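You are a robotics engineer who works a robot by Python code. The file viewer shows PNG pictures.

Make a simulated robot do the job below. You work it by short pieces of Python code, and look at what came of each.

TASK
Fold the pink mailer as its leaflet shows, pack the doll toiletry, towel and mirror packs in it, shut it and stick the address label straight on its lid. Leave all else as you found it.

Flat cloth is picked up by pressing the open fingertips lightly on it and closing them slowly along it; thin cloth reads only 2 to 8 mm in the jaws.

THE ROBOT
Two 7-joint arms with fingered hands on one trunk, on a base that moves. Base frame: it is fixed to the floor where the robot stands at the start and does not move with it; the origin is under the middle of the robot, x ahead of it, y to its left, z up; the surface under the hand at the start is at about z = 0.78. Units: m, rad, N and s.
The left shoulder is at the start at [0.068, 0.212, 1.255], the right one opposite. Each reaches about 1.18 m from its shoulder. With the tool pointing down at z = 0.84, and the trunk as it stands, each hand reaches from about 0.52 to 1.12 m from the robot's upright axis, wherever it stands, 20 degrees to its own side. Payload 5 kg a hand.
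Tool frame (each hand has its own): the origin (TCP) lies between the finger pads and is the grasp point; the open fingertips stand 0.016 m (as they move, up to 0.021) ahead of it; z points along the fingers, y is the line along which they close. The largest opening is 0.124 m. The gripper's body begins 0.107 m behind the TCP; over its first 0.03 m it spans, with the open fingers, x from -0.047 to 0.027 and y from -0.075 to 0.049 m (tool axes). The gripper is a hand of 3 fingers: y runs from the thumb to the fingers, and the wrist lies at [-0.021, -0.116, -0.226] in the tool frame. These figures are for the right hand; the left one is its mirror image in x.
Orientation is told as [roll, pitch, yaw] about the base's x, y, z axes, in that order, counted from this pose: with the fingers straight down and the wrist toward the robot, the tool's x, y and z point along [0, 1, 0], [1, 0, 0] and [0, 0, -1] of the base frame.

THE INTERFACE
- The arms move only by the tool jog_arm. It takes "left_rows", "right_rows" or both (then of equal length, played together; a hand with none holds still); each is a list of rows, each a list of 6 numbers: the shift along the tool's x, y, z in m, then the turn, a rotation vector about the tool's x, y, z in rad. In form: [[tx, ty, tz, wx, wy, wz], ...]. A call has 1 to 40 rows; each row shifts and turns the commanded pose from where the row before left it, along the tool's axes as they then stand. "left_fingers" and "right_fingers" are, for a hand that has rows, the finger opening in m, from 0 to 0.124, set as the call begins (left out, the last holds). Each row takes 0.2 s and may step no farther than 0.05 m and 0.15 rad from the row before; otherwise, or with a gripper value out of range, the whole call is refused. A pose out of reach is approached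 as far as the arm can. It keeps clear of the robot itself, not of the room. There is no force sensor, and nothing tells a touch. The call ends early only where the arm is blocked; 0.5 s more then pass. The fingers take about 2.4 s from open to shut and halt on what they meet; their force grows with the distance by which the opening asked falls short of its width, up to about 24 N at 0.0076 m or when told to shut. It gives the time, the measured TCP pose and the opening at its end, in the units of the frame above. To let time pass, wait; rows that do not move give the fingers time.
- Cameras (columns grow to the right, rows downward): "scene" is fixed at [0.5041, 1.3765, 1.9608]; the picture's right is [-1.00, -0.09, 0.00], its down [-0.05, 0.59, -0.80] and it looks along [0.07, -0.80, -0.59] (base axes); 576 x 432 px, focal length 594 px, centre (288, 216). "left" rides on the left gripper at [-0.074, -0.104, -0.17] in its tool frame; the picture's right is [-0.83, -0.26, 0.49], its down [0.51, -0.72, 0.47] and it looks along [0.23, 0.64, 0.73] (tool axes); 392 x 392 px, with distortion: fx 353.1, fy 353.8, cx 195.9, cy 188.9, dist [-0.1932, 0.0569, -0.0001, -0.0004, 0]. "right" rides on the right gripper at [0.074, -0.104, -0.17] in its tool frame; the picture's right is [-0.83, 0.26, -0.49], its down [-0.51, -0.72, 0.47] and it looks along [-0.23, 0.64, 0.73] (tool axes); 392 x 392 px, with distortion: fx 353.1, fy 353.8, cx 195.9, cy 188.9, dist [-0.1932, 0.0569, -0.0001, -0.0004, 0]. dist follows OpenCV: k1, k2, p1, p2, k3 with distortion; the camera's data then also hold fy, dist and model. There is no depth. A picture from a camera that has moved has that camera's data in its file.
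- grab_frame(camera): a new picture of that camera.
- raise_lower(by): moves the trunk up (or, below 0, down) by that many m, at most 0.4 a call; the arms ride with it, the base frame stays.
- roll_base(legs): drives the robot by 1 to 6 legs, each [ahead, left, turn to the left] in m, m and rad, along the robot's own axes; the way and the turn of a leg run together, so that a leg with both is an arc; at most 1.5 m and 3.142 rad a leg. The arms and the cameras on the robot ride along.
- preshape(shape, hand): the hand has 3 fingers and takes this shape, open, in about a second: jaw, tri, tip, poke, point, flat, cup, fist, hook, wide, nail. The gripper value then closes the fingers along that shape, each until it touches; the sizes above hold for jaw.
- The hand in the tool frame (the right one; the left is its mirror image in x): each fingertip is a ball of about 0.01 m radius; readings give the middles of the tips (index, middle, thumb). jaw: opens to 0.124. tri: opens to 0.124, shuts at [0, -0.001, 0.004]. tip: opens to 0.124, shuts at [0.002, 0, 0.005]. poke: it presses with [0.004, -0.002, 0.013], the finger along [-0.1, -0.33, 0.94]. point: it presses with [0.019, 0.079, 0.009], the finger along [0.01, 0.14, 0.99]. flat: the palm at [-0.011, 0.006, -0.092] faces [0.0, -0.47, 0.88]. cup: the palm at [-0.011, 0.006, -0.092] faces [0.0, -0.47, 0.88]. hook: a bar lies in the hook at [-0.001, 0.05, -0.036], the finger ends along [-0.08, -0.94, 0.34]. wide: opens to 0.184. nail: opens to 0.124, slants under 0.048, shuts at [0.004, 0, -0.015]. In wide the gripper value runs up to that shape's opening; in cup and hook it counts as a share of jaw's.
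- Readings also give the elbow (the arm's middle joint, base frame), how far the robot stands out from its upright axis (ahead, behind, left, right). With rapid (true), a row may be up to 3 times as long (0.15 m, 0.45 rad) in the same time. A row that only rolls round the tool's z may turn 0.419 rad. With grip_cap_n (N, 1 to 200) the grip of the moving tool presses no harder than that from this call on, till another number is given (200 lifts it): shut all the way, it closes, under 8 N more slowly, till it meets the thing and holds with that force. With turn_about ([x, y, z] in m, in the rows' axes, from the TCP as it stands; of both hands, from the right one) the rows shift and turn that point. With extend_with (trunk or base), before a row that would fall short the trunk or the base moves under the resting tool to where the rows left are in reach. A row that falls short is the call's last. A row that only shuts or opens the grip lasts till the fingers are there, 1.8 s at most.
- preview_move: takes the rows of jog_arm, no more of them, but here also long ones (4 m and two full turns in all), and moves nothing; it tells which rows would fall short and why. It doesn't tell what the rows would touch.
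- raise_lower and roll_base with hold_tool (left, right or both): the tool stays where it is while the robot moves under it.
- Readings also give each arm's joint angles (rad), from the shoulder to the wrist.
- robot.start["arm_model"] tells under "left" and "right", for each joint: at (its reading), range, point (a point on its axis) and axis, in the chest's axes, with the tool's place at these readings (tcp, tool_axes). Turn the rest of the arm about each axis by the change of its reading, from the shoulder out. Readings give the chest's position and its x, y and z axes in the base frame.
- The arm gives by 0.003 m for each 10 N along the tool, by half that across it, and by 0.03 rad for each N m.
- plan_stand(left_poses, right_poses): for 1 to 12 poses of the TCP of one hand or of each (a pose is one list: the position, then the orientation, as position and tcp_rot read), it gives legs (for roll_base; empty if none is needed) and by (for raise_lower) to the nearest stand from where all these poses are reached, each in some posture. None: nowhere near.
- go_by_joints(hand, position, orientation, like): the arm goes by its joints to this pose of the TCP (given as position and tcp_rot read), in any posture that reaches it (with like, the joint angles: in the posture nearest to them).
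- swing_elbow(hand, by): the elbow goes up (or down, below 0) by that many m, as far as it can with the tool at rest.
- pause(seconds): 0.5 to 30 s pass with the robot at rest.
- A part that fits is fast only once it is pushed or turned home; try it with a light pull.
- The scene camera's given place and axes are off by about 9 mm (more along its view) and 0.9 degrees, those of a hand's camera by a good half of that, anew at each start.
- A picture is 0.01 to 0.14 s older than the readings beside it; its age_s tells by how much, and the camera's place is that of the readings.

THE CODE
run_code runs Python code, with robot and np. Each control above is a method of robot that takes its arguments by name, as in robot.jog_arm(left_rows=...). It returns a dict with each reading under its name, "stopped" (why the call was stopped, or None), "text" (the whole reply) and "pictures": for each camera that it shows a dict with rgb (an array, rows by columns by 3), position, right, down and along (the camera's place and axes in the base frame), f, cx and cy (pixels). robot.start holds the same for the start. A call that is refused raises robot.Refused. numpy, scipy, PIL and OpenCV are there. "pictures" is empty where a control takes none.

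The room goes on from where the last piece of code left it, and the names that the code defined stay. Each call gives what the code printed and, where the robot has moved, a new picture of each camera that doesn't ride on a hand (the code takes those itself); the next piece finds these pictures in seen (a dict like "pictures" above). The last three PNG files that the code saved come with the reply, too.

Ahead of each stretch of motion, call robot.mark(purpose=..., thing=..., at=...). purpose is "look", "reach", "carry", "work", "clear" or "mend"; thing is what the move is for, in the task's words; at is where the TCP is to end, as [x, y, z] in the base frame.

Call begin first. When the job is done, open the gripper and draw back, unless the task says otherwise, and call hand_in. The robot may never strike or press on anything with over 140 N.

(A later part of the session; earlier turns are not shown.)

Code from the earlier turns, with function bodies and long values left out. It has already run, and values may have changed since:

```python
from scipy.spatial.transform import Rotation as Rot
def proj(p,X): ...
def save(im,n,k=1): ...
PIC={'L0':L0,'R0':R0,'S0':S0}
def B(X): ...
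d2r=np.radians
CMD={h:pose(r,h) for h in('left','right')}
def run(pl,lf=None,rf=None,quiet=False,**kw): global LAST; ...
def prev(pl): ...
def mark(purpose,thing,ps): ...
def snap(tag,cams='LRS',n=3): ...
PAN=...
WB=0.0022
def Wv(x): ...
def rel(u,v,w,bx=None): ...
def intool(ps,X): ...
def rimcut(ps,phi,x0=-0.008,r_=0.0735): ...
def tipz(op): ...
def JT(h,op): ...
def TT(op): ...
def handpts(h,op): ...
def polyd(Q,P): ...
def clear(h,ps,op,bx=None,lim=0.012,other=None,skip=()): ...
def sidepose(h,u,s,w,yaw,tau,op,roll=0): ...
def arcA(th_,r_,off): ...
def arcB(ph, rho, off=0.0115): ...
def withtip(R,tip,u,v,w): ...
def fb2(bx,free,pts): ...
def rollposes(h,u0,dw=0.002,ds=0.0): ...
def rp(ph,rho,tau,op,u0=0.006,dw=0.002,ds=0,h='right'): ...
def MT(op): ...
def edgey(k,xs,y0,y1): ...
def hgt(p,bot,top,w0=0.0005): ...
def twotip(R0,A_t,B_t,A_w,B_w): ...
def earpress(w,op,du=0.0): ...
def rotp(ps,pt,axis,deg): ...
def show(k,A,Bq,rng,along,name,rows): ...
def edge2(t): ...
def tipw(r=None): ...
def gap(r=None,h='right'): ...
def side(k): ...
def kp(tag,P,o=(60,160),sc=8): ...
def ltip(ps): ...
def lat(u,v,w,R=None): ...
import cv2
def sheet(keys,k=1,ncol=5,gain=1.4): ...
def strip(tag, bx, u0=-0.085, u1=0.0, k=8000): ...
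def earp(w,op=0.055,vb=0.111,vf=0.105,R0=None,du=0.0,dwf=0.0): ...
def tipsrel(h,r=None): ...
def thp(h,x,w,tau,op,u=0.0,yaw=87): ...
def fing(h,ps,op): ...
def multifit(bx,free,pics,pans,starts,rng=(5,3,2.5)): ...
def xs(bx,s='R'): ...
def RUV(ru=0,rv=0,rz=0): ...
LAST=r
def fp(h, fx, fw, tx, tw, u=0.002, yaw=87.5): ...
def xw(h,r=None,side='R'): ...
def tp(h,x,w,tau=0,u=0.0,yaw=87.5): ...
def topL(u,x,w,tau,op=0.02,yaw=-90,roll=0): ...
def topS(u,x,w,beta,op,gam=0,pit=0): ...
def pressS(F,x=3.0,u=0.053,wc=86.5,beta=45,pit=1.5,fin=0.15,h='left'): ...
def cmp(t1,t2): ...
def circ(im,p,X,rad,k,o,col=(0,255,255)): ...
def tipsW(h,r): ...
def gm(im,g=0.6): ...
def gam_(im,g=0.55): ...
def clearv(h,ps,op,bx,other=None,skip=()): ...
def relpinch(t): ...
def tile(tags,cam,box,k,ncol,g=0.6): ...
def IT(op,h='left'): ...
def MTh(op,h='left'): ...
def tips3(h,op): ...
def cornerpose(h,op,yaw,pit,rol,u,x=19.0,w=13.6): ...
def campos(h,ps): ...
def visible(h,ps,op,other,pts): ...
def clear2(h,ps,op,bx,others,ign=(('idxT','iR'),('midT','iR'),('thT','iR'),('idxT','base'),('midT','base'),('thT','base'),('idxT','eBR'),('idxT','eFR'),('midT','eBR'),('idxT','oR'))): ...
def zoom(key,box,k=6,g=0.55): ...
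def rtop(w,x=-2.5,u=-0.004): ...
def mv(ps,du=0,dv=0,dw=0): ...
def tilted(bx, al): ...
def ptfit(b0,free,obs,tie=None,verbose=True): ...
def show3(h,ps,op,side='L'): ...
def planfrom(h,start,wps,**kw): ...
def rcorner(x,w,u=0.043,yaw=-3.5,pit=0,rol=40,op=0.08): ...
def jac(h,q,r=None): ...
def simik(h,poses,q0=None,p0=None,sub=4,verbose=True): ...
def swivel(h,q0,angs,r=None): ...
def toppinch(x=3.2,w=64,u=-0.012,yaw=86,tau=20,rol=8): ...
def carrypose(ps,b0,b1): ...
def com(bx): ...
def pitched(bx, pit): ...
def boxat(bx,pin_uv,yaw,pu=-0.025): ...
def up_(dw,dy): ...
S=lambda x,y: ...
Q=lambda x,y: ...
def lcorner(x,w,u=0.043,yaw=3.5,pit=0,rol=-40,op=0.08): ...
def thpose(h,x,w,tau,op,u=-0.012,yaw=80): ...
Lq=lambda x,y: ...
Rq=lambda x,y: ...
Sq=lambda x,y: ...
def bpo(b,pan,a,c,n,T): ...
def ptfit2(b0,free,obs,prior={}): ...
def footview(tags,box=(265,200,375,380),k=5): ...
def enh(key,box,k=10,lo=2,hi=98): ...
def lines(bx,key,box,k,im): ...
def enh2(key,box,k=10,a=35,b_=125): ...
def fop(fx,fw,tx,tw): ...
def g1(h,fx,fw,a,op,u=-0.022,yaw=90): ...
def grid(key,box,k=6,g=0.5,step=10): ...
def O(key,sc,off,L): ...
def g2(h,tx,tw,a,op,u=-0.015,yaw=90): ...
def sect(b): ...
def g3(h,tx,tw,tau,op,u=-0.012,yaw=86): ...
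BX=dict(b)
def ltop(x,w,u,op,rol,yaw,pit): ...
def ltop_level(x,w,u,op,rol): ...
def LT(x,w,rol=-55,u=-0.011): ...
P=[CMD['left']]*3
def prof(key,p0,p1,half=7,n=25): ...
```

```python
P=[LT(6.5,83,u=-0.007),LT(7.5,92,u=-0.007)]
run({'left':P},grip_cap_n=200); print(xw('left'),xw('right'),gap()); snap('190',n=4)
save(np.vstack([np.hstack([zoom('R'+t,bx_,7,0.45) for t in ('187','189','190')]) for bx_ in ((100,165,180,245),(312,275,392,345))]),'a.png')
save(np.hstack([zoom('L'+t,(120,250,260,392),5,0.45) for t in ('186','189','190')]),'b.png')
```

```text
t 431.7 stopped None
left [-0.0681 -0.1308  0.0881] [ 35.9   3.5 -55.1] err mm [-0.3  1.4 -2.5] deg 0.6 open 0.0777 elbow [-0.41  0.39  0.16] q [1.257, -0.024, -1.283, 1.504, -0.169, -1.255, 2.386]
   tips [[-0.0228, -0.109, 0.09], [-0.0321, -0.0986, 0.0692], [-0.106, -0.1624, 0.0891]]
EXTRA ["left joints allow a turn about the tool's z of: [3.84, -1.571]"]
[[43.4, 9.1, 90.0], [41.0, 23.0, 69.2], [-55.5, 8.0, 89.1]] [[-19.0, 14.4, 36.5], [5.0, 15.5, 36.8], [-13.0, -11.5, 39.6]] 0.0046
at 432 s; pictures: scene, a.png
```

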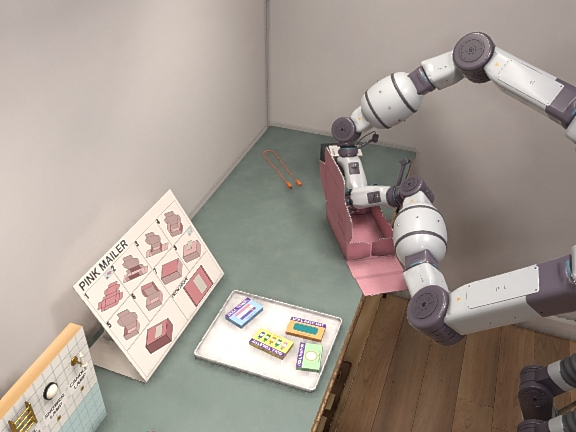

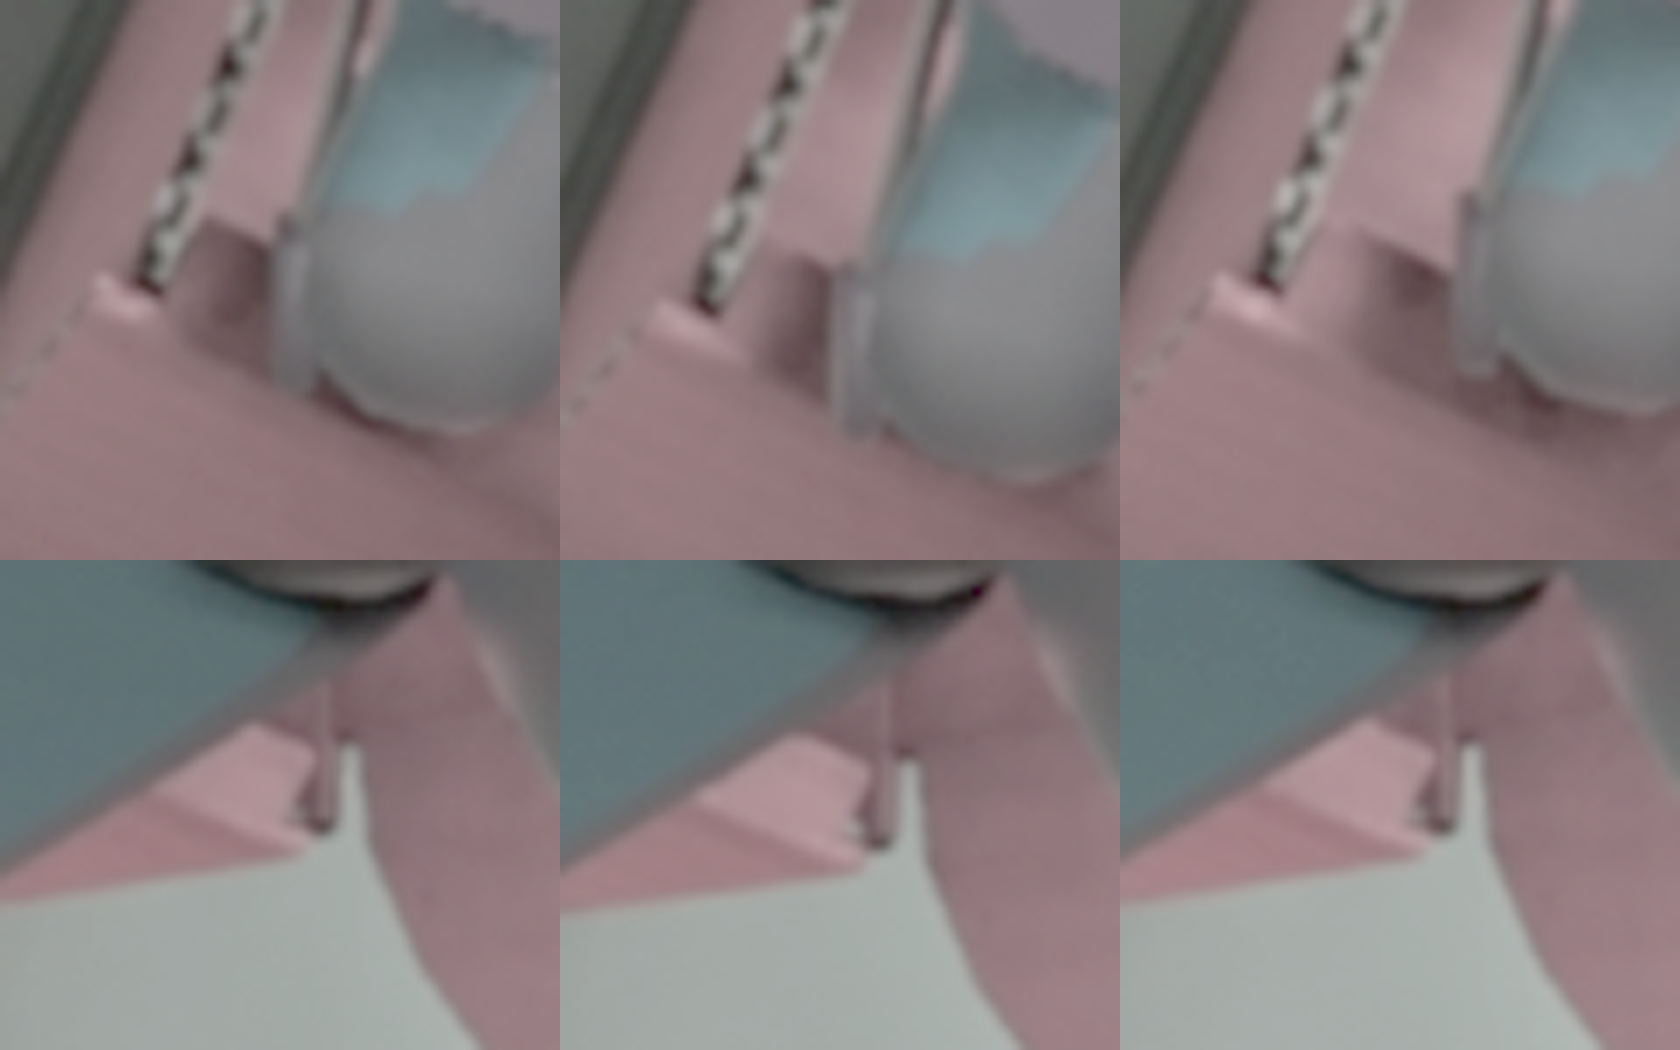

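```python
import inspect
print(BX)
for h in ('left','right'):
    print(h, np.round(rel(CMD[h]) if False else CMD[h][0],4))
print(LAST['text'][:1500])
```

```text
{'u': np.float64(-0.11626831060487892), 'v': np.float64(-0.04148908672668368), 'yaw': np.float64(32.05045573340683), 'front': np.float64(92.00762434394609), 'back': 88.5, 'lid': 0, 'eBL': np.float64(88.86309202433767), 'eFL': np.float64(84.87722804783586), 'eBR': np.float64(91.76559899048874), 'eFR': np.float64(84.62673753037633), 'oR': np.float64(90.78872328957314), 'bR': np.float64(66.87635516352032), 'iR': np.float64(113.12364483647968), 'pitch': 0, 'roll': 0, 'w': 0, 'oL': np.float64(1.1510328183987069), 'bL': 0, 'iL': 0}
left [ 0.4292 -0.2518  0.8706]
right [ 0.4269 -0.2635  0.818 ]
t: 431.7
left_position: [0.4293, -0.2504, 0.8681]
left_tcp_rot: [-0.962, 0.061, 0.369]
left_opening: 0.0777
left_shape: wide
left_fingertips: [[-0.0091, 0.0493, 0.0045], [0.016, 0.0491, 0.005], [-0.0003, -0.0492, 0.0039]]
left_joint angles: [1.257, -0.024, -1.283, 1.504, -0.169, -1.255, 2.386]
left_elbow: [0.2349, 0.3359, 0.9376]
right_position: [0.4274, -0.2625, 0.8211]
right_tcp_rot: [-0.005, 0.121, 1.796]
right_opening: 0.011
right_shape: jaw
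right_fingertips: [[0.0078, 0.0106, 0.0033], [-0.016, 0.0135, 0.0028], [-0.0001, -0.015, 0.0033]]
right_joint angles: [-0.876, 2.489, 0.539, 1.215, -0.367, 1.087, 0.998]
right_elbow: [0.1114, -0.3099, 1.3246]
left joints allow a turn about the tool's z of: [3.84, -1.571]
trunk travel left (down, up): [-0.45, 0.113]
robot x, y, heading: [-0.2134, 0.2689, -0.236]
stands out: [0.864, 0.26, 0.282, 0.579]
chest position: [-0.1677, 0.2581, 1.2661]
chest axes: [[0.8773, -0.2095, -0.4319], [0.2321, 0.9727, -0.0003], [0.4201, -0.1, 0.9019]]
at 432 s; pictures: none, as the robot has not moved
```

```python
wl=[LT(7,86,u=-0.007),LT(6.5,81,u=-0.007),LT(6,77,u=-0.007),LT(6,77,u=-0.007)]
pl={'left':wl,'right':[CMD['right']]*4}
print('every row' in prev(pl)['text'])
mark('work','pink mailer: press the right inner wall top down',wl[-1])
r=run(pl)
print(gap(), xw('left'), xw('right'))
snap('191')
a=zoom('R190',(312,275,392,345),7); b=zoom('R191',(312,275,392,345),7)
save(np.hstack([a,b]),'a.png') if False else cv2.imwrite('a.png',cv2.cvtColor(np.hstack([a,b]),cv2.COLOR_RGB2BGR))
cv2.imwrite('b.png',cv2.cvtColor(np.hstack([zoom('L191',(0,0,392,392),2,0.7),zoom('R191',(0,0,392,392),2,0.7)]),cv2.COLOR_RGB2BGR))
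```

```text
every row is in reach
left fingertips at the last pose, as now bent (base frame): [[0.477, -0.244, 0.856], [0.471, -0.231, 0.836], [0.383, -0.274, 0.856]]
right fingertips at the last pose, as now bent (base frame): [[0.416, -0.254, 0.812], [0.439, -0.247, 0.813], [0.429, -0.277, 0.816]]
True
t 432.9 stopped None
left [-0.0685 -0.1339  0.0862] [ 35.5   3.2 -55.9] err mm [-1.5 -0.4 10.6] deg 1.1 open 0.0819 elbow [-0.41  0.38  0.15] q [1.244, -0.026, -1.285, 1.492, -0.194, -1.23, 2.396]
   tips [[-0.0216, -0.1136, 0.0881], [-0.0321, -0.1021, 0.0674], [-0.1065, -0.1676, 0.0898]]
right [-0.0672 -0.1429  0.0412] [117.7   7.   -0.3] err mm [-0.1  1.2  3.2] deg 0.3 open 0.0111 elbow [-0.36 -0.27  0.54] q [-0.88, 2.491, 0.539, 1.211, -0.365, 1.087, 0.998]
   tips [[-0.0788, -0.1376, 0.0366], [-0.0591, -0.1239, 0.0368], [-0.06, -0.1564, 0.0398]]
EXTRA ["left joints allow a turn about the tool's z of: [3.84, -1.571]", "right joints allow a turn about the tool's z of: [1.92, -2.967]"]
0.0046 [[42.0, 4.6, 88.1], [39.2, 20.0, 67.4], [-58.6, 3.9, 89.8]] [[-19.2, 14.7, 36.6], [4.8, 15.8, 36.8], [-13.3, -11.3, 39.8]]
at 433 s; pictures: scene, a.png, b.png
```

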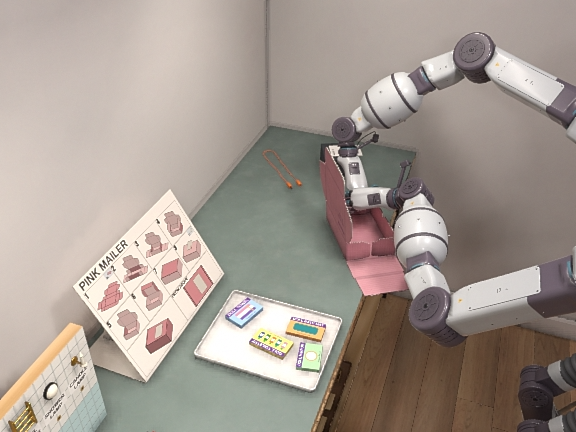

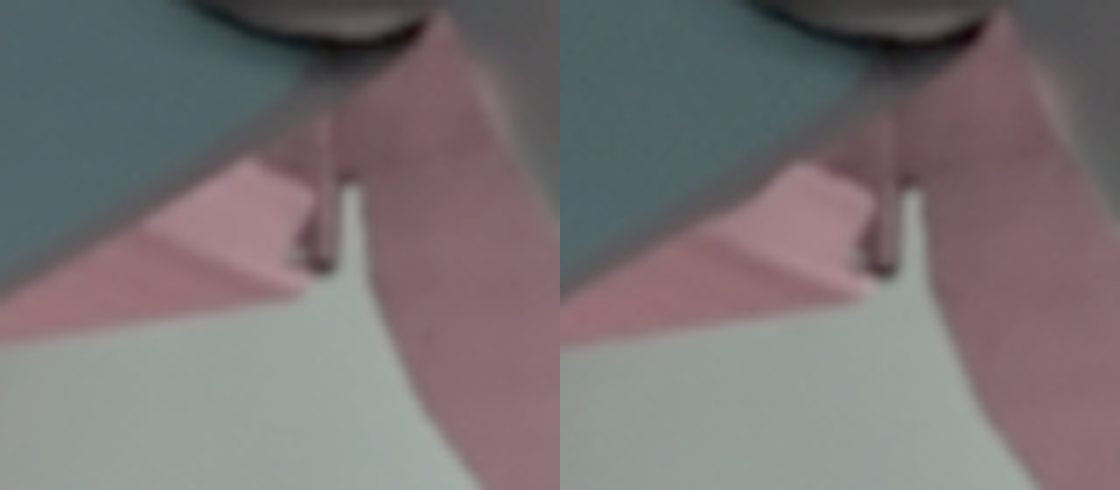

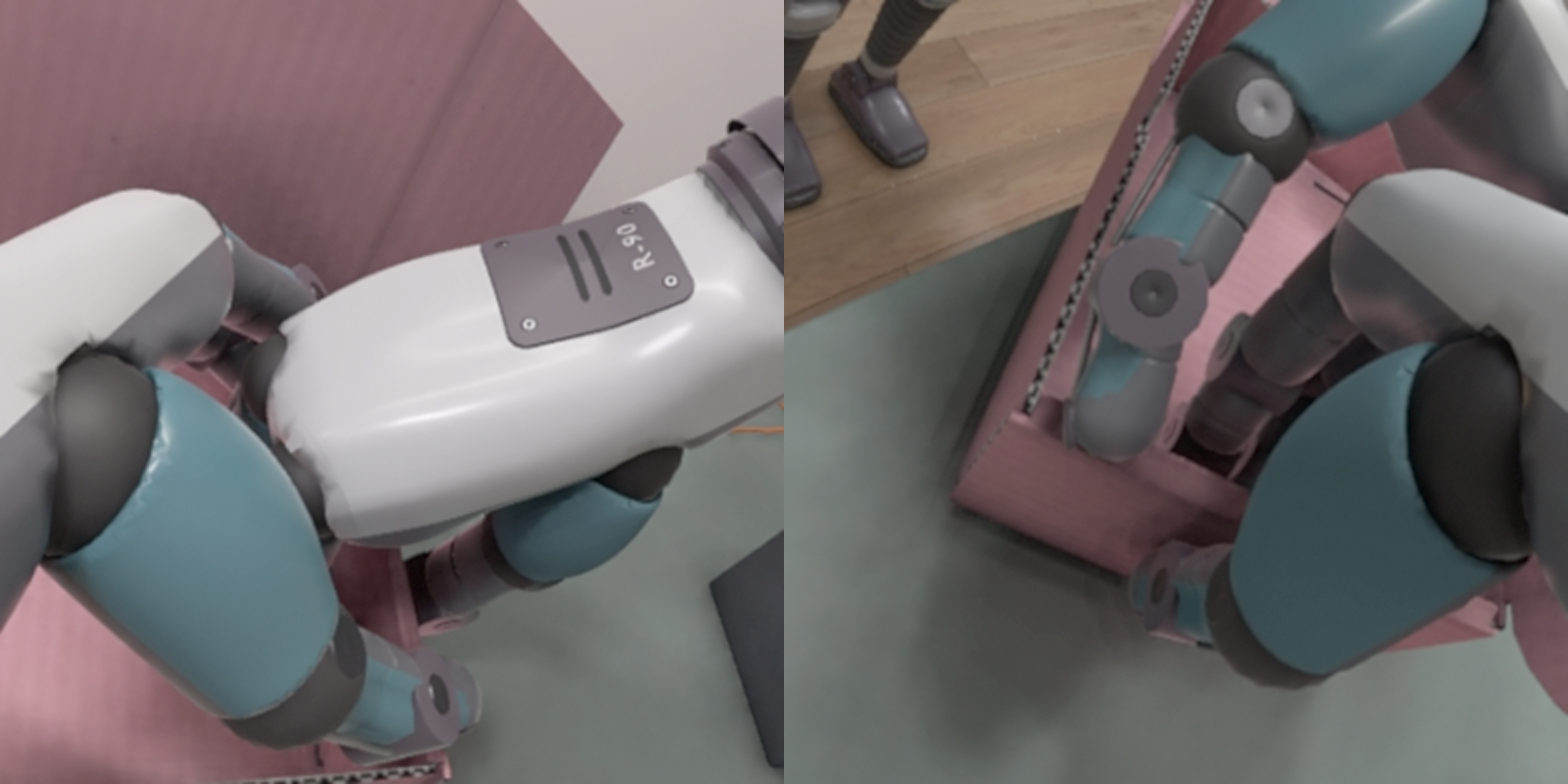

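```python
ims=[]
for k in ('L189','L190','L191'):
    if k in PIC: ims.append(zoom(k,(140,350,200,392),9,0.5))
cv2.imwrite('a.png',cv2.cvtColor(np.hstack(ims),cv2.COLOR_RGB2BGR))
print([k for k in PIC][-30:])
```

```text
['L182', 'R182', 'S182', 'L183', 'R183', 'S183', 'L184', 'R184', 'S184', 'L185', 'R185', 'S185', 'L186', 'R186', 'S186', 'L187', 'R187', 'S187', 'L188', 'R188', 'S188', 'L189', 'R189', 'S189', 'L190', 'R190', 'S190', 'L191', 'R191', 'S191']
at 433 s; pictures: a.png
```

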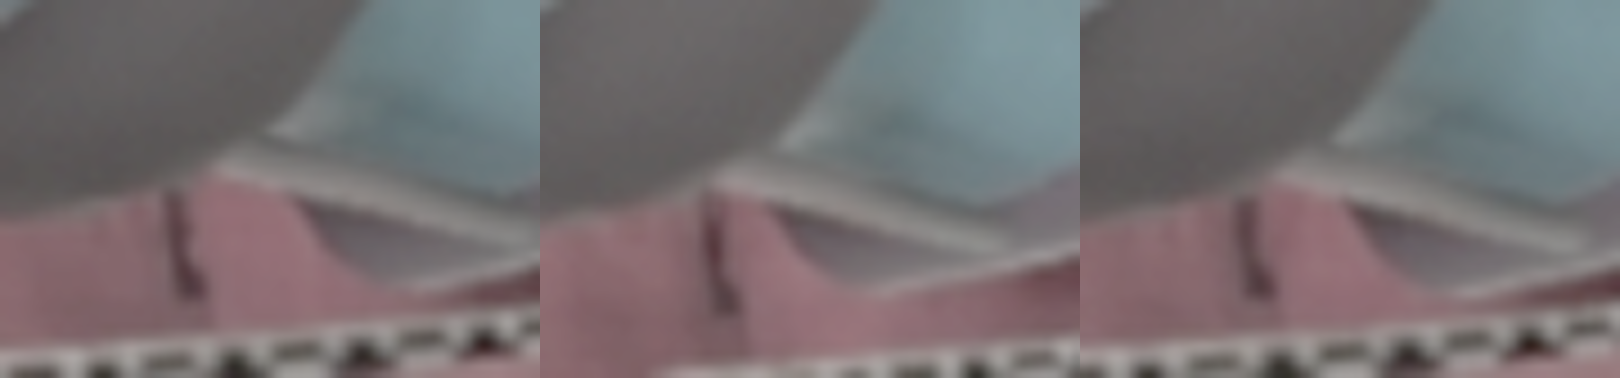

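```python
r=run({'right':[CMD['right']]*2},rf=0,grip_cap_n=4,quiet=True)
wl=[LT(6,75,u=-0.007),LT(6,73,u=-0.007),LT(6,73,u=-0.007)]
pl={'left':wl,'right':[CMD['right']]*3}
r=run(pl)
print(gap(), xw('left'), xw('right'))
snap('192')
a=zoom('R191',(312,275,392,345),7); b=zoom('R192',(312,275,392,345),7)
cv2.imwrite('a.png',cv2.cvtColor(np.hstack([a,b]),cv2.COLOR_RGB2BGR))
ims=[zoom(k,(140,350,200,392),9,0.5) for k in ('L191','L192')]
cv2.imwrite('b.png',cv2.cvtColor(np.hstack(ims),cv2.COLOR_RGB2BGR))
```

```text
t 435.0 stopped None
left [-0.0681 -0.1333  0.0856] [ 35.8   3.3 -56.2] err mm [-1.1  0.2 14. ] deg 1.4 open 0.078 elbow [-0.41  0.38  0.15] q [1.243, -0.03, -1.279, 1.485, -0.197, -1.229, 2.402]
   tips [[-0.0216, -0.1118, 0.0879], [-0.0319, -0.1012, 0.0664], [-0.1074, -0.1651, 0.0882]]
right [-0.0689 -0.1421  0.0404] [117.7   7.   -0.2] err mm [-1.9  2.   2.4] deg 0.2 open 0.0087 elbow [-0.36 -0.27  0.54] q [-0.881, 2.491, 0.539, 1.21, -0.365, 1.087, 0.998]
   tips [[-0.0799, -0.1378, 0.0341], [-0.0602, -0.1235, 0.0349], [-0.0617, -0.1556, 0.039]]
EXTRA ["left joints allow a turn about the tool's z of: [3.84, -1.571]", "right joints allow a turn about the tool's z of: [1.92, -3.142]"]
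0.0036 [[42.9, 6.2, 87.9], [39.8, 20.7, 66.4], [-58.1, 6.5, 88.2]] [[-20.3, 15.0, 34.1], [3.9, 16.7, 34.9], [-14.3, -9.7, 39.0]]
at 435 s; pictures: scene, a.png, b.png
```

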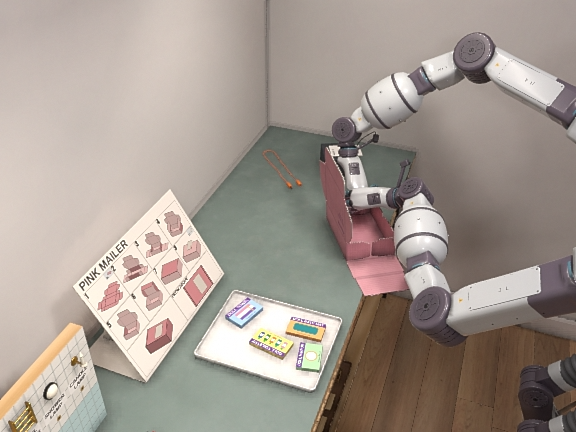

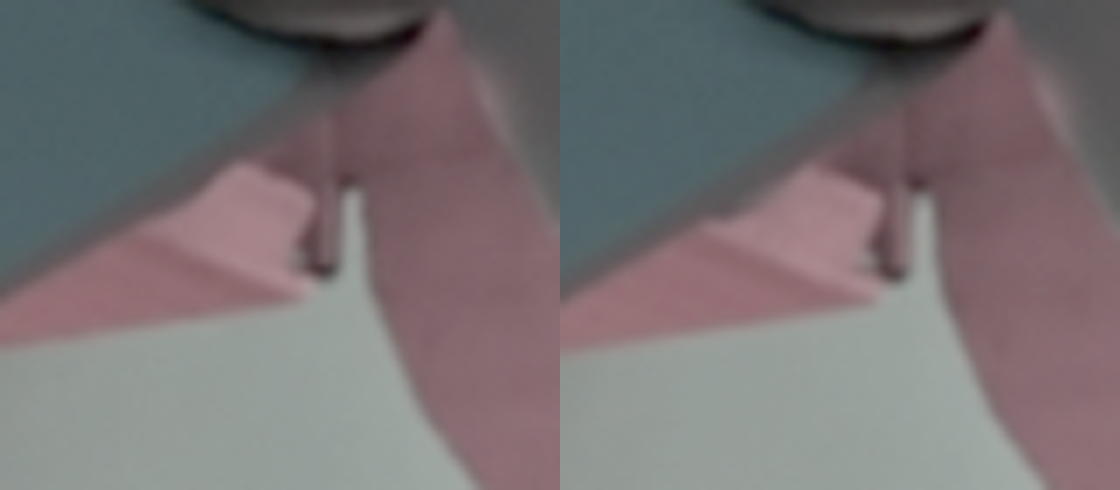

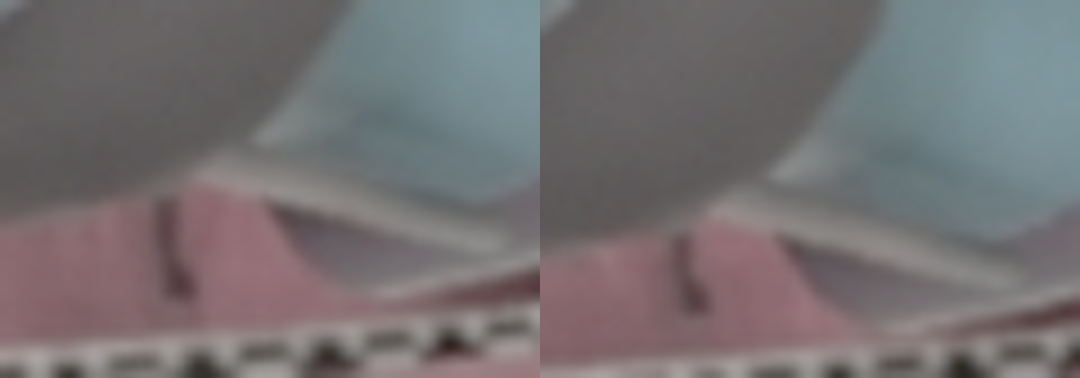

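```python
print(PAN)
cv2.imwrite('a.png',cv2.cvtColor(zoom('R192',(70,170,392,350),4,0.55),cv2.COLOR_RGB2BGR))
```

```text
{'base': (None, None, [(-0.076, -0.116), (0.076, -0.116), (0.076, 0.116), (-0.076, 0.116)]), 'front': ('base', ((-0.076, 0), (0, 1, 0)), [(-0.076, -0.113), (-0.1495, -0.113), (-0.1495, -0.01), (-0.141, -0.006), (-0.141, 0.006), (-0.1495, 0.01), (-0.1495, 0.113), (-0.076, 0.113)]), 'back': ('base', ((0.076, 0), (0, -1, 0)), [(0.076, -0.113), (0.1485, -0.113), (0.1485, 0.113), (0.076, 0.113)]), 'lid': ('back', ((0.1485, 0), (0, -1, 0)), [(0.1485, -0.105), (0.297, -0.105), (0.297, 0.105), (0.1485, 0.105)]), 'tuck': ('lid', ((0.297, 0), (0, -1, 0)), [(0.297, -0.101), (0.347, -0.101), (0.359, -0.096), (0.364, -0.083), (0.364, 0.083), (0.359, 0.096), (0.347, 0.101), (0.297, 0.101)]), 'eFL': ('front', ((0, 0.113), (1, 0, 0)), [(-0.08, 0.113), (-0.08, 0.181), (-0.084, 0.185), (-0.1313, 0.185), (-0.1437, 0.161), (-0.147, 0.113)]), 'eBL': ('back', ((0, 0.113), (1, 0, 0)), [(0.08, 0.113), (0.08, 0.181), (0.084, 0.185), (0.1313, 0.185), (0.1437, 0.161), (0.147, 0.113)]), 'wL': ('lid', ((0, 0.105), (1, 0, 0)), [(0.15, 0.105), (0.153, 0.118), (0.165, 0.135), (0.185, 0.151), (0.2146, 0.1685), (0.2683, 0.1685), (0.29, 0.105)]), 'oL': ('base', ((0, 0.116), (1, 0, 0)), [(-0.0775, 0.116), (-0.0775, 0.1885), (0.0775, 0.1885), (0.0775, 0.116)]), 'bL': ('oL', ((0, 0.1885), (1, 0, 0)), [(-0.0735, 0.1885), (-0.073, 0.19555), (0.073, 0.19555), (0.0735, 0.1885)]), 'iL': ('bL', ((0, 0.19555), (1, 0, 0)), [(-0.073, 0.19555), (-0.0702, 0.26505), (-0.054, 0.26505), (-0.053, 0.26955), (-0.027, 0.26955), (-0.026, 0.26505), (0.026, 0.26505), (0.027, 0.26955), (0.053, 0.26955), (0.054, 0.26505), (0.0702, 0.26505), (0.073, 0.19555)]), 'eFR': ('front', ((0, -0.113), (-1, 0, 0)), [(-0.08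, -0.113), (-0.08, -0.181), (-0.084, -0.185), (-0.1313, -0.185), (-0.1437, -0.161), (-0.147, -0.113)]), 'eBR': ('back', ((0, -0.113), (-1, 0, 0)), [(0.08, -0.113), (0.08, -0.181), (0.084, -0.185), (0.1313, -0.185), (0.1437, -0.161), (0.147, -0.113)]), 'wR': ('lid', ((0, -0.105), (-1, 0, 0)), [(0.15, -0.105), (0.153, -0.118), (0.165, -0.135), (0.185, -0.151), (0.2146, -0.1685), (0.2683, -0.1685), (0.29, -0.105)]), 'oR': ('base', ((0, -0.116), (-1, 0, 0)), [(-0.0775, -0.116), (-0.0775, -0.1885), (0.0775, -0.1885), (0.0775, -0.116)]), 'bR': ('oR', ((0, -0.1885), (-1, 0, 0)), [(-0.0735, -0.1885), (-0.073, -0.19555), (0.073, -0.19555), (0.0735, -0.1885)]), 'iR': ('bR', ((0, -0.19555), (-1, 0, 0)), [(-0.073, -0.19555), (-0.0702, -0.26505), (-0.054, -0.26505), (-0.053, -0.26955), (-0.027, -0.26955), (-0.026, -0.26505), (0.026, -0.26505), (0.027, -0.26955), (0.053, -0.26955), (0.054, -0.26505), (0.0702, -0.26505), (0.073, -0.19555)])}
at 435 s; pictures: a.png
```

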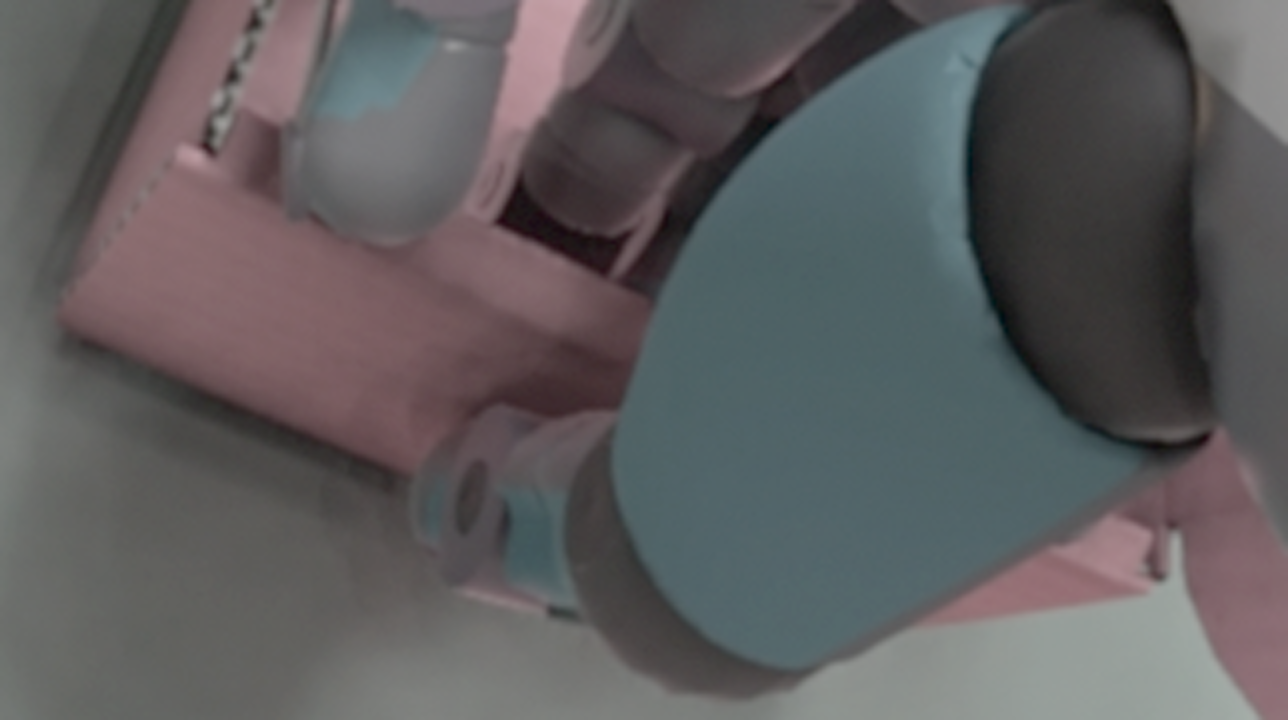

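```python
a=zoom('R192',(100,185,150,235),14,0.55); b=zoom('L192',(190,352,240,392),14,0.5)
b=np.vstack([b,np.zeros((a.shape[0]-b.shape[0],b.shape[1],3),b.dtype)])
cv2.imwrite('a.png',cv2.cvtColor(np.hstack([a,b]),cv2.COLOR_RGB2BGR))
ims=[zoom('R'+t,(100,185,150,235),8,0.55) for t in ('185','186','187','188')]
ims2=[zoom('R'+t,(100,185,150,235),8,0.55) for t in ('189','190','191','192')]
cv2.imwrite('b.png',cv2.cvtColor(np.vstack([np.hstack(ims),np.hstack(ims2)]),cv2.COLOR_RGB2BGR))
```

```text
at 435 s; pictures: a.png, b.png
```

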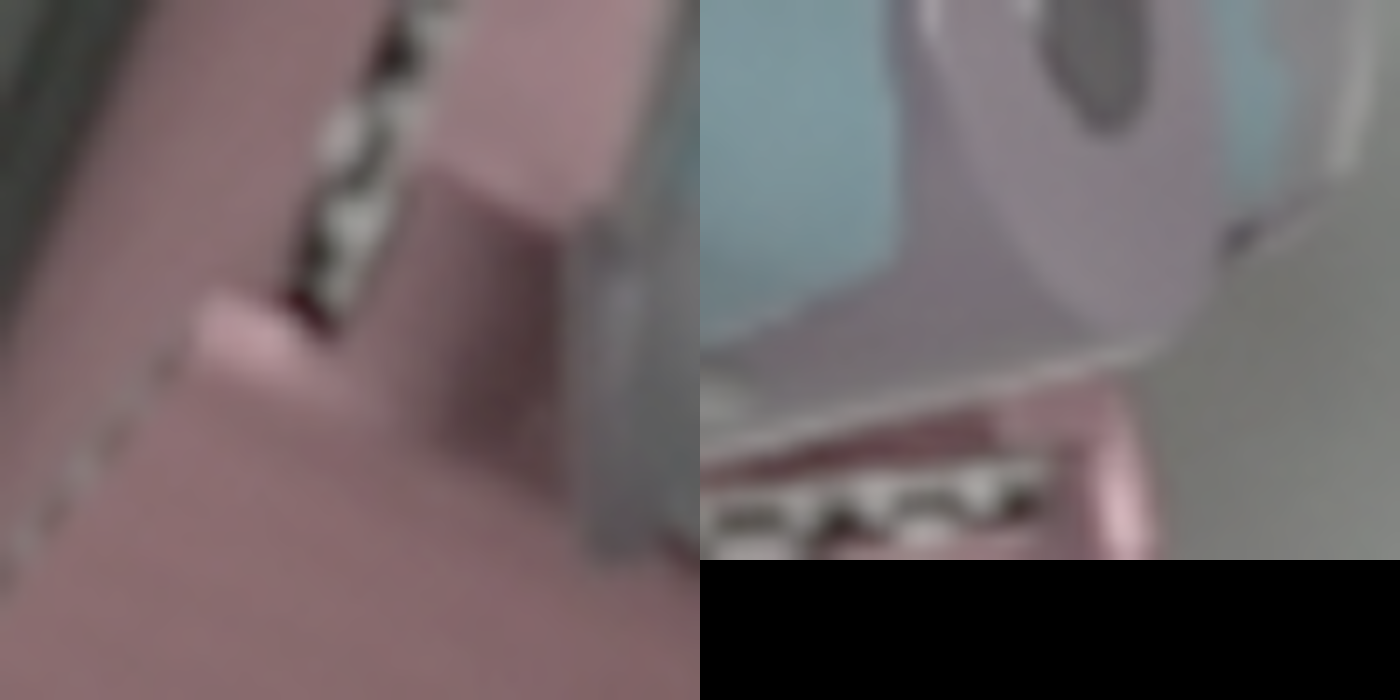

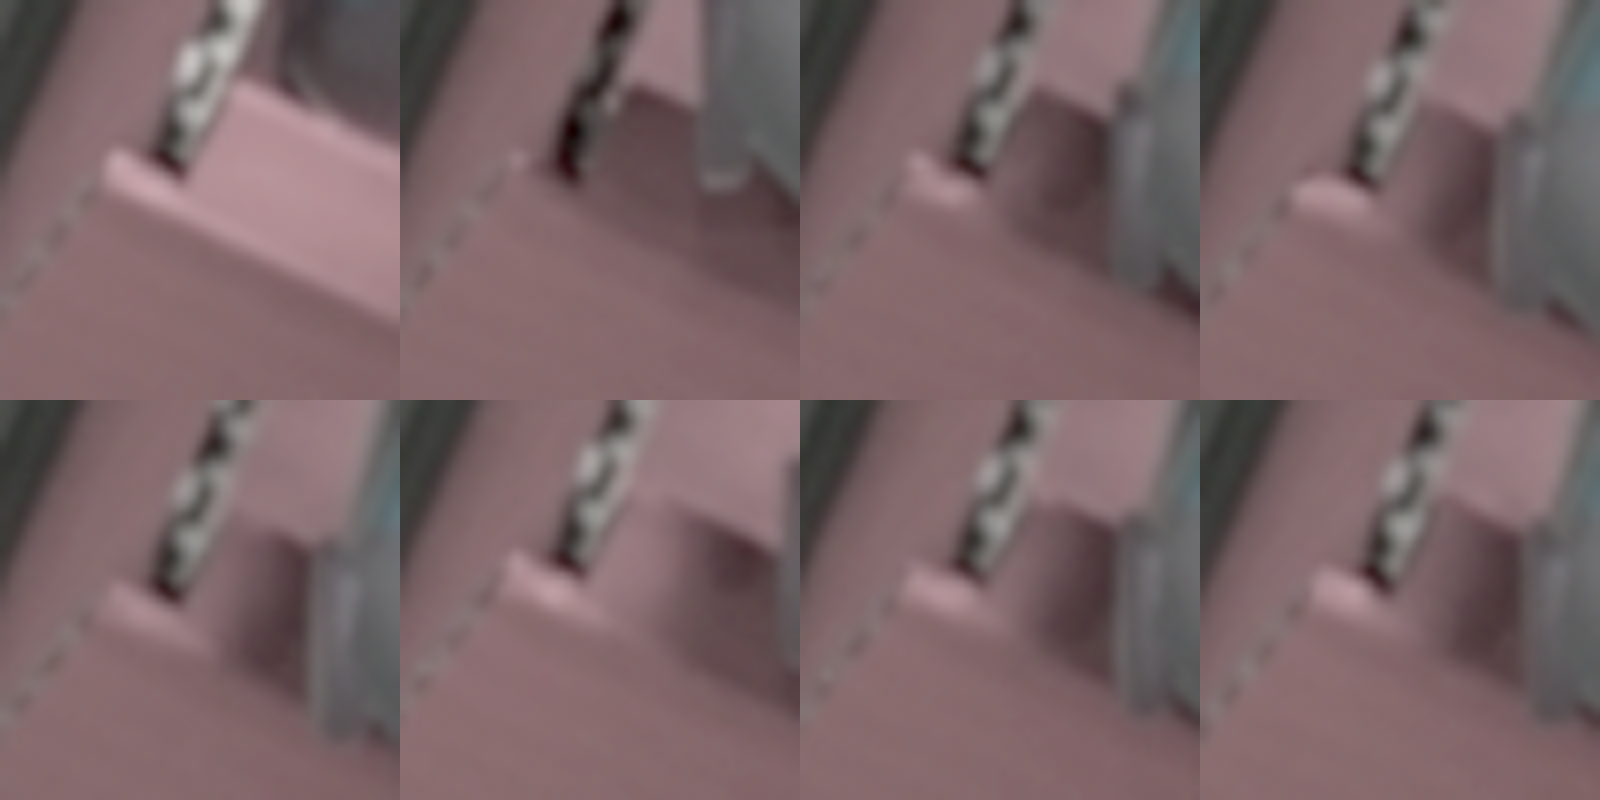

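```python
def rect(key,b,w,ur,vr,res=0.0001,g=0.6):
    us=np.arange(ur[0],ur[1],res); vs=np.arange(vr[1],vr[0],-res)
    R_=Rot.from_euler('z',d2r(b['yaw'])).as_matrix()
    UU,VV=np.meshgrid(us,vs); P=np.c_[UU.ravel(),VV.ravel(),np.zeros(UU.size)]@R_.T+np.array([b['u'],b['v'],w])
    px=proj(PIC[key],Wv(P)).astype(np.float32).reshape(UU.shape+(2,))
    return cv2.remap(gm(PIC[key]['rgb'],g),px[...,0],px[...,1],cv2.INTER_CUBIC)
print(WB)
ims=[rect(k,BX,0.0758,(-0.086,-0.058),(-0.124,-0.085),0.00006) for k in ('R185','R190','R192')]
cv2.imwrite('a.png',cv2.cvtColor(np.hstack(ims),cv2.COLOR_RGB2BGR))
ims=[rect(k,BX,0.075,(0.058,0.086),(-0.124,-0.085),0.00006) for k in ('R185','R190','R192')]
cv2.imwrite('b.png',cv2.cvtColor(np.hstack(ims),cv2.COLOR_RGB2BGR))
for k in ('R185','R192','L192'): print(k, np.round(rel(B(PIC[k]['position'])) if False else B(PIC[k]['position']),3))
```

```text
0.0022
R185 [-0.099 -0.246  0.219]
R192 [-0.099 -0.244  0.217]
L192 [-0.203 -0.107  0.252]
at 435 s; pictures: a.png, b.png
```

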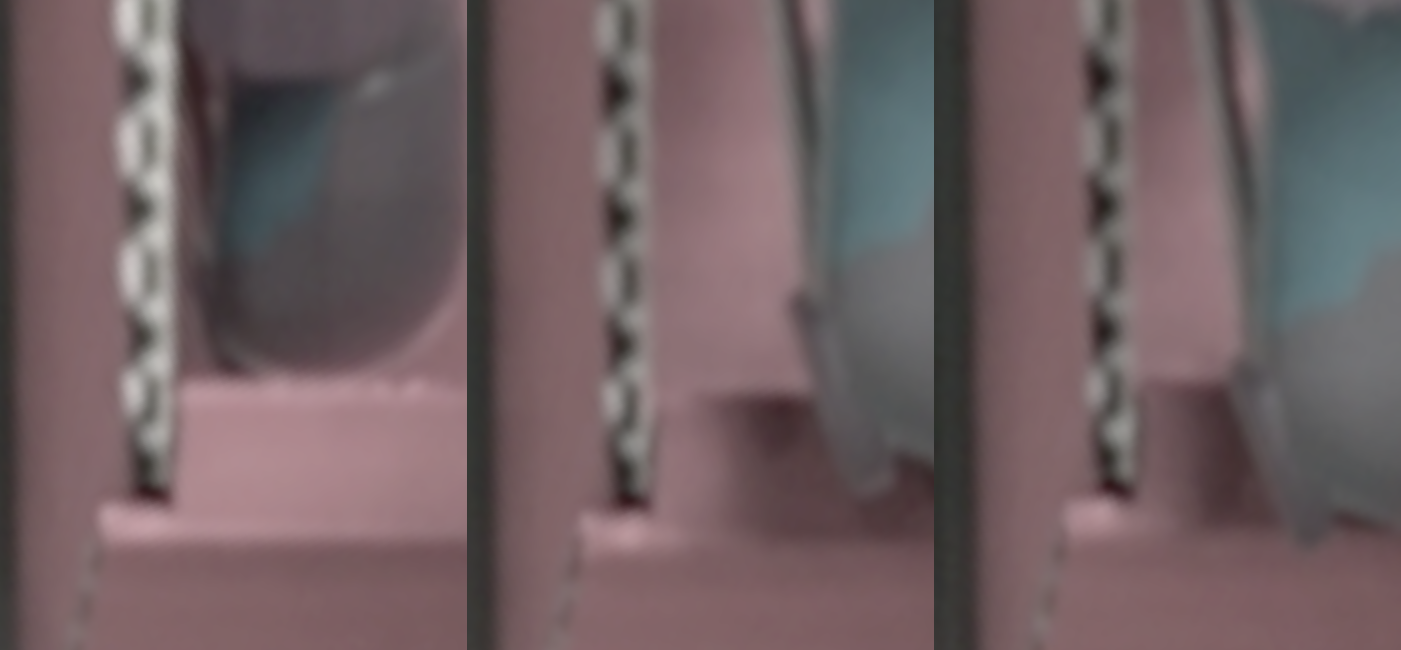

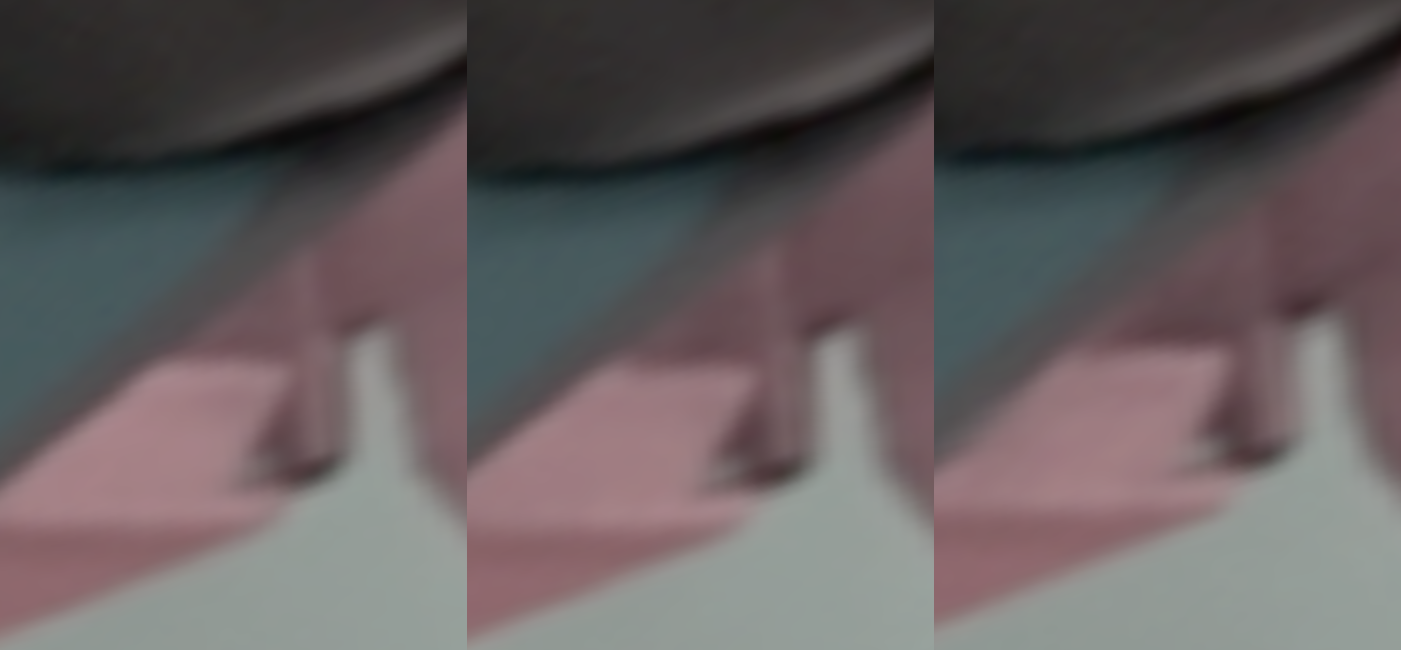

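```python
wl=[LT(6.5,83,u=-0.006),LT(8,91,u=-0.005),LT(16,90,u=-0.004),LT(22,82,u=-0.004),LT(23,75,u=-0.004)]
for p in wl:
    print(clear('left',p,0.08,bx=BX,other=(CMD['right'],0.008)))
show3('left',wl[-1],0.08,'R')
```

```text
idxT-iR:-6 idxT-bR:-6 idxT-oR:-1 idxT-eBR:0 thT-eFR:1 th-OTHERidx:6 thT-front:7
idxT-iR:2 idxT-bR:2 th-OTHERpalm:6 idxT-oR:6 midT-eBR:7 thT-eFR:9
idxT-iR:4 idxT-bR:4 th-OTHERidx:7 idxT-oR:10 idxT-eBR:10
thT-iR:4 thT-bR:4 thT-front:9 th-OTHERidx:9 idxT-eBR:9 thT-oR:11 thT-eFR:12
thT-iR:4 thT-bR:4 thT-front:8 idxT-eBR:8 th-OTHERidx:10 thT-oR:11 thT-eFR:11 idx-lid:12
at 435 s; pictures: none, as the robot has not moved
```

```python
wl=[LT(6.5,83,u=-0.006),LT(8,91,u=-0.005),LT(16,90,u=-0.005),LT(22,82,u=-0.005),LT(23,76,u=-0.006),LT(23,76,u=-0.009)]
pl={'left':wl,'right':[CMD['right']]*len(wl)}
print('every row' in prev(pl)['text'])
mark('mend','pink mailer: ease the front wall off the bridge end',wl[-1])
r=run(pl)
print(gap(), xw('left'), xw('right'))
snap('193')
def corners(tags):
    a=[rect('R'+t,BX,0.0758,(-0.086,-0.058),(-0.124,-0.085),0.00008) for t in tags]
    b=[rect('R'+t,BX,0.075,(0.058,0.086),(-0.124,-0.085),0.00008) for t in tags]
    cv2.imwrite('a.png',cv2.cvtColor(np.vstack([np.hstack(a),np.hstack(b)]),cv2.COLOR_RGB2BGR))
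corners(['190','192','193'])
```

```text
every row is in reach
left fingertips at the last pose, as now bent (base frame): [[0.471, -0.228, 0.855], [0.464, -0.215, 0.835], [0.374, -0.258, 0.856]]
right fingertips at the last pose, as now bent (base frame): [[0.416, -0.255, 0.811], [0.439, -0.247, 0.812], [0.429, -0.277, 0.816]]
True
t 436.8 stopped None
left [-0.0791 -0.1215  0.0829] [ 36.4   5.  -56. ] err mm [-1.4 -1.4  8.3] deg 1.8 open 0.079 elbow [-0.42  0.39  0.14] q [1.225, -0.005, -1.272, 1.536, -0.183, -1.255, 2.402]
   tips [[-0.0336, -0.1002, 0.0824], [-0.0425, -0.0884, 0.0622], [-0.1162, -0.1558, 0.0888]]
right [-0.0696 -0.1425  0.0381] [117.7   7.   -0.1] err mm [-2.5  1.6  0.1] deg 0.1 open 0.0079 elbow [-0.36 -0.27  0.54] q [-0.88, 2.491, 0.539, 1.213, -0.365, 1.087, 1.0]
   tips [[-0.0828, -0.1361, 0.0312], [-0.0609, -0.1239, 0.0326], [-0.0631, -0.1556, 0.0372]]
EXTRA ["left joints allow a turn about the tool's z of: [3.84, -1.745]", "right joints allow a turn about the tool's z of: [1.92, -3.142]"]
0.006 [[38.9, 22.4, 82.4], [37.6, 37.1, 62.2], [-60.6, 19.1, 88.8]] [[-21.9, 18.1, 31.2], [3.2, 16.8, 32.6], [-15.5, -9.0, 37.2]]
at 437 s; pictures: scene, a.png
```

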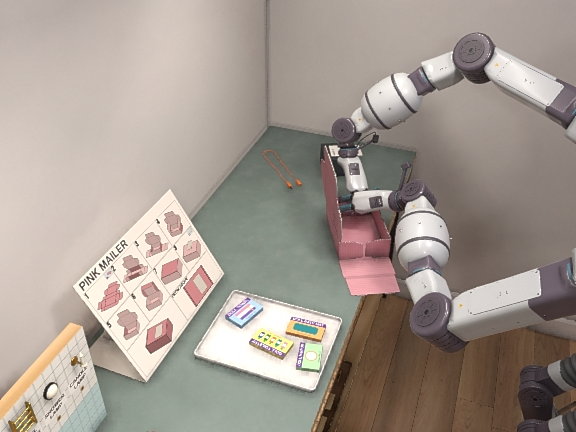

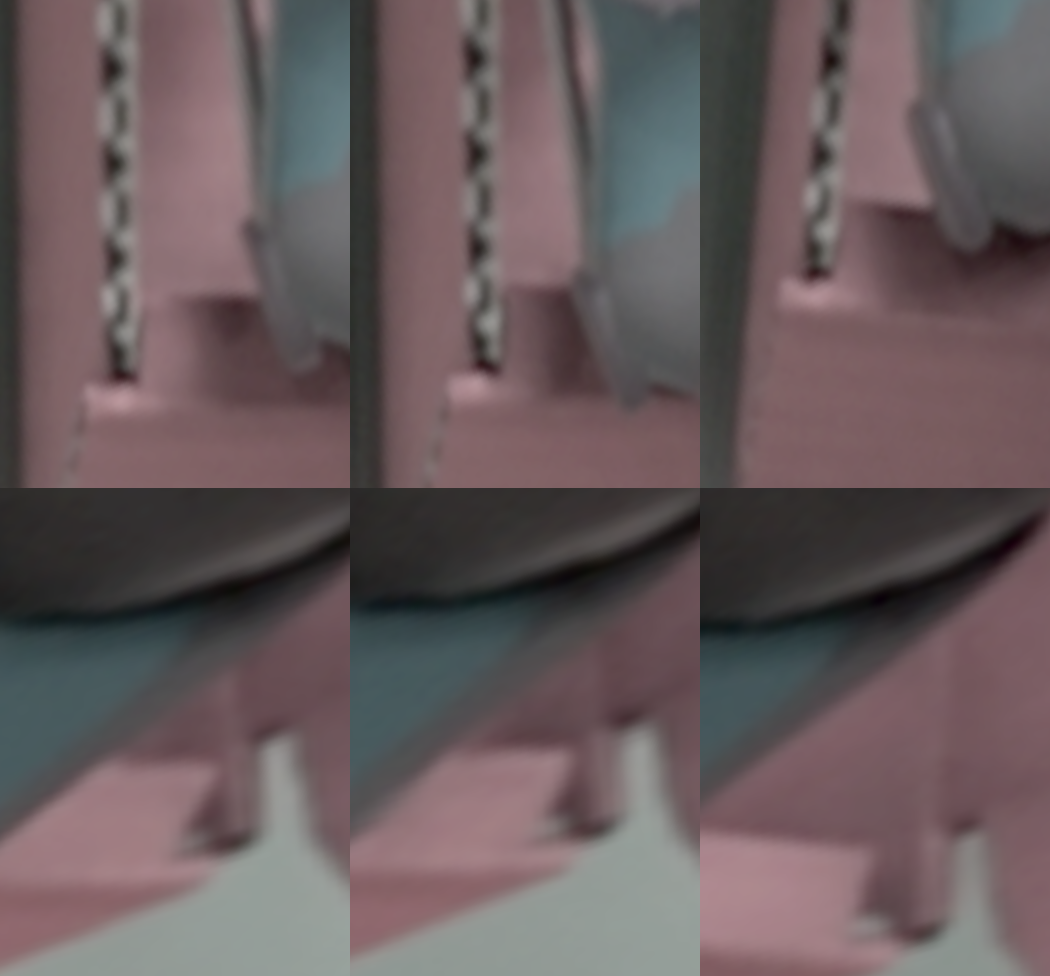

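```python
cv2.imwrite('b.png',cv2.cvtColor(np.hstack([zoom('L193',(0,0,392,392),2,0.7),zoom('R193',(0,0,392,392),2,0.7)]),cv2.COLOR_RGB2BGR))
cv2.imwrite('a.png',cv2.cvtColor(zoom('R193',(70,150,392,360),4,0.55),cv2.COLOR_RGB2BGR))
```

```text
at 437 s; pictures: b.png, a.png
```

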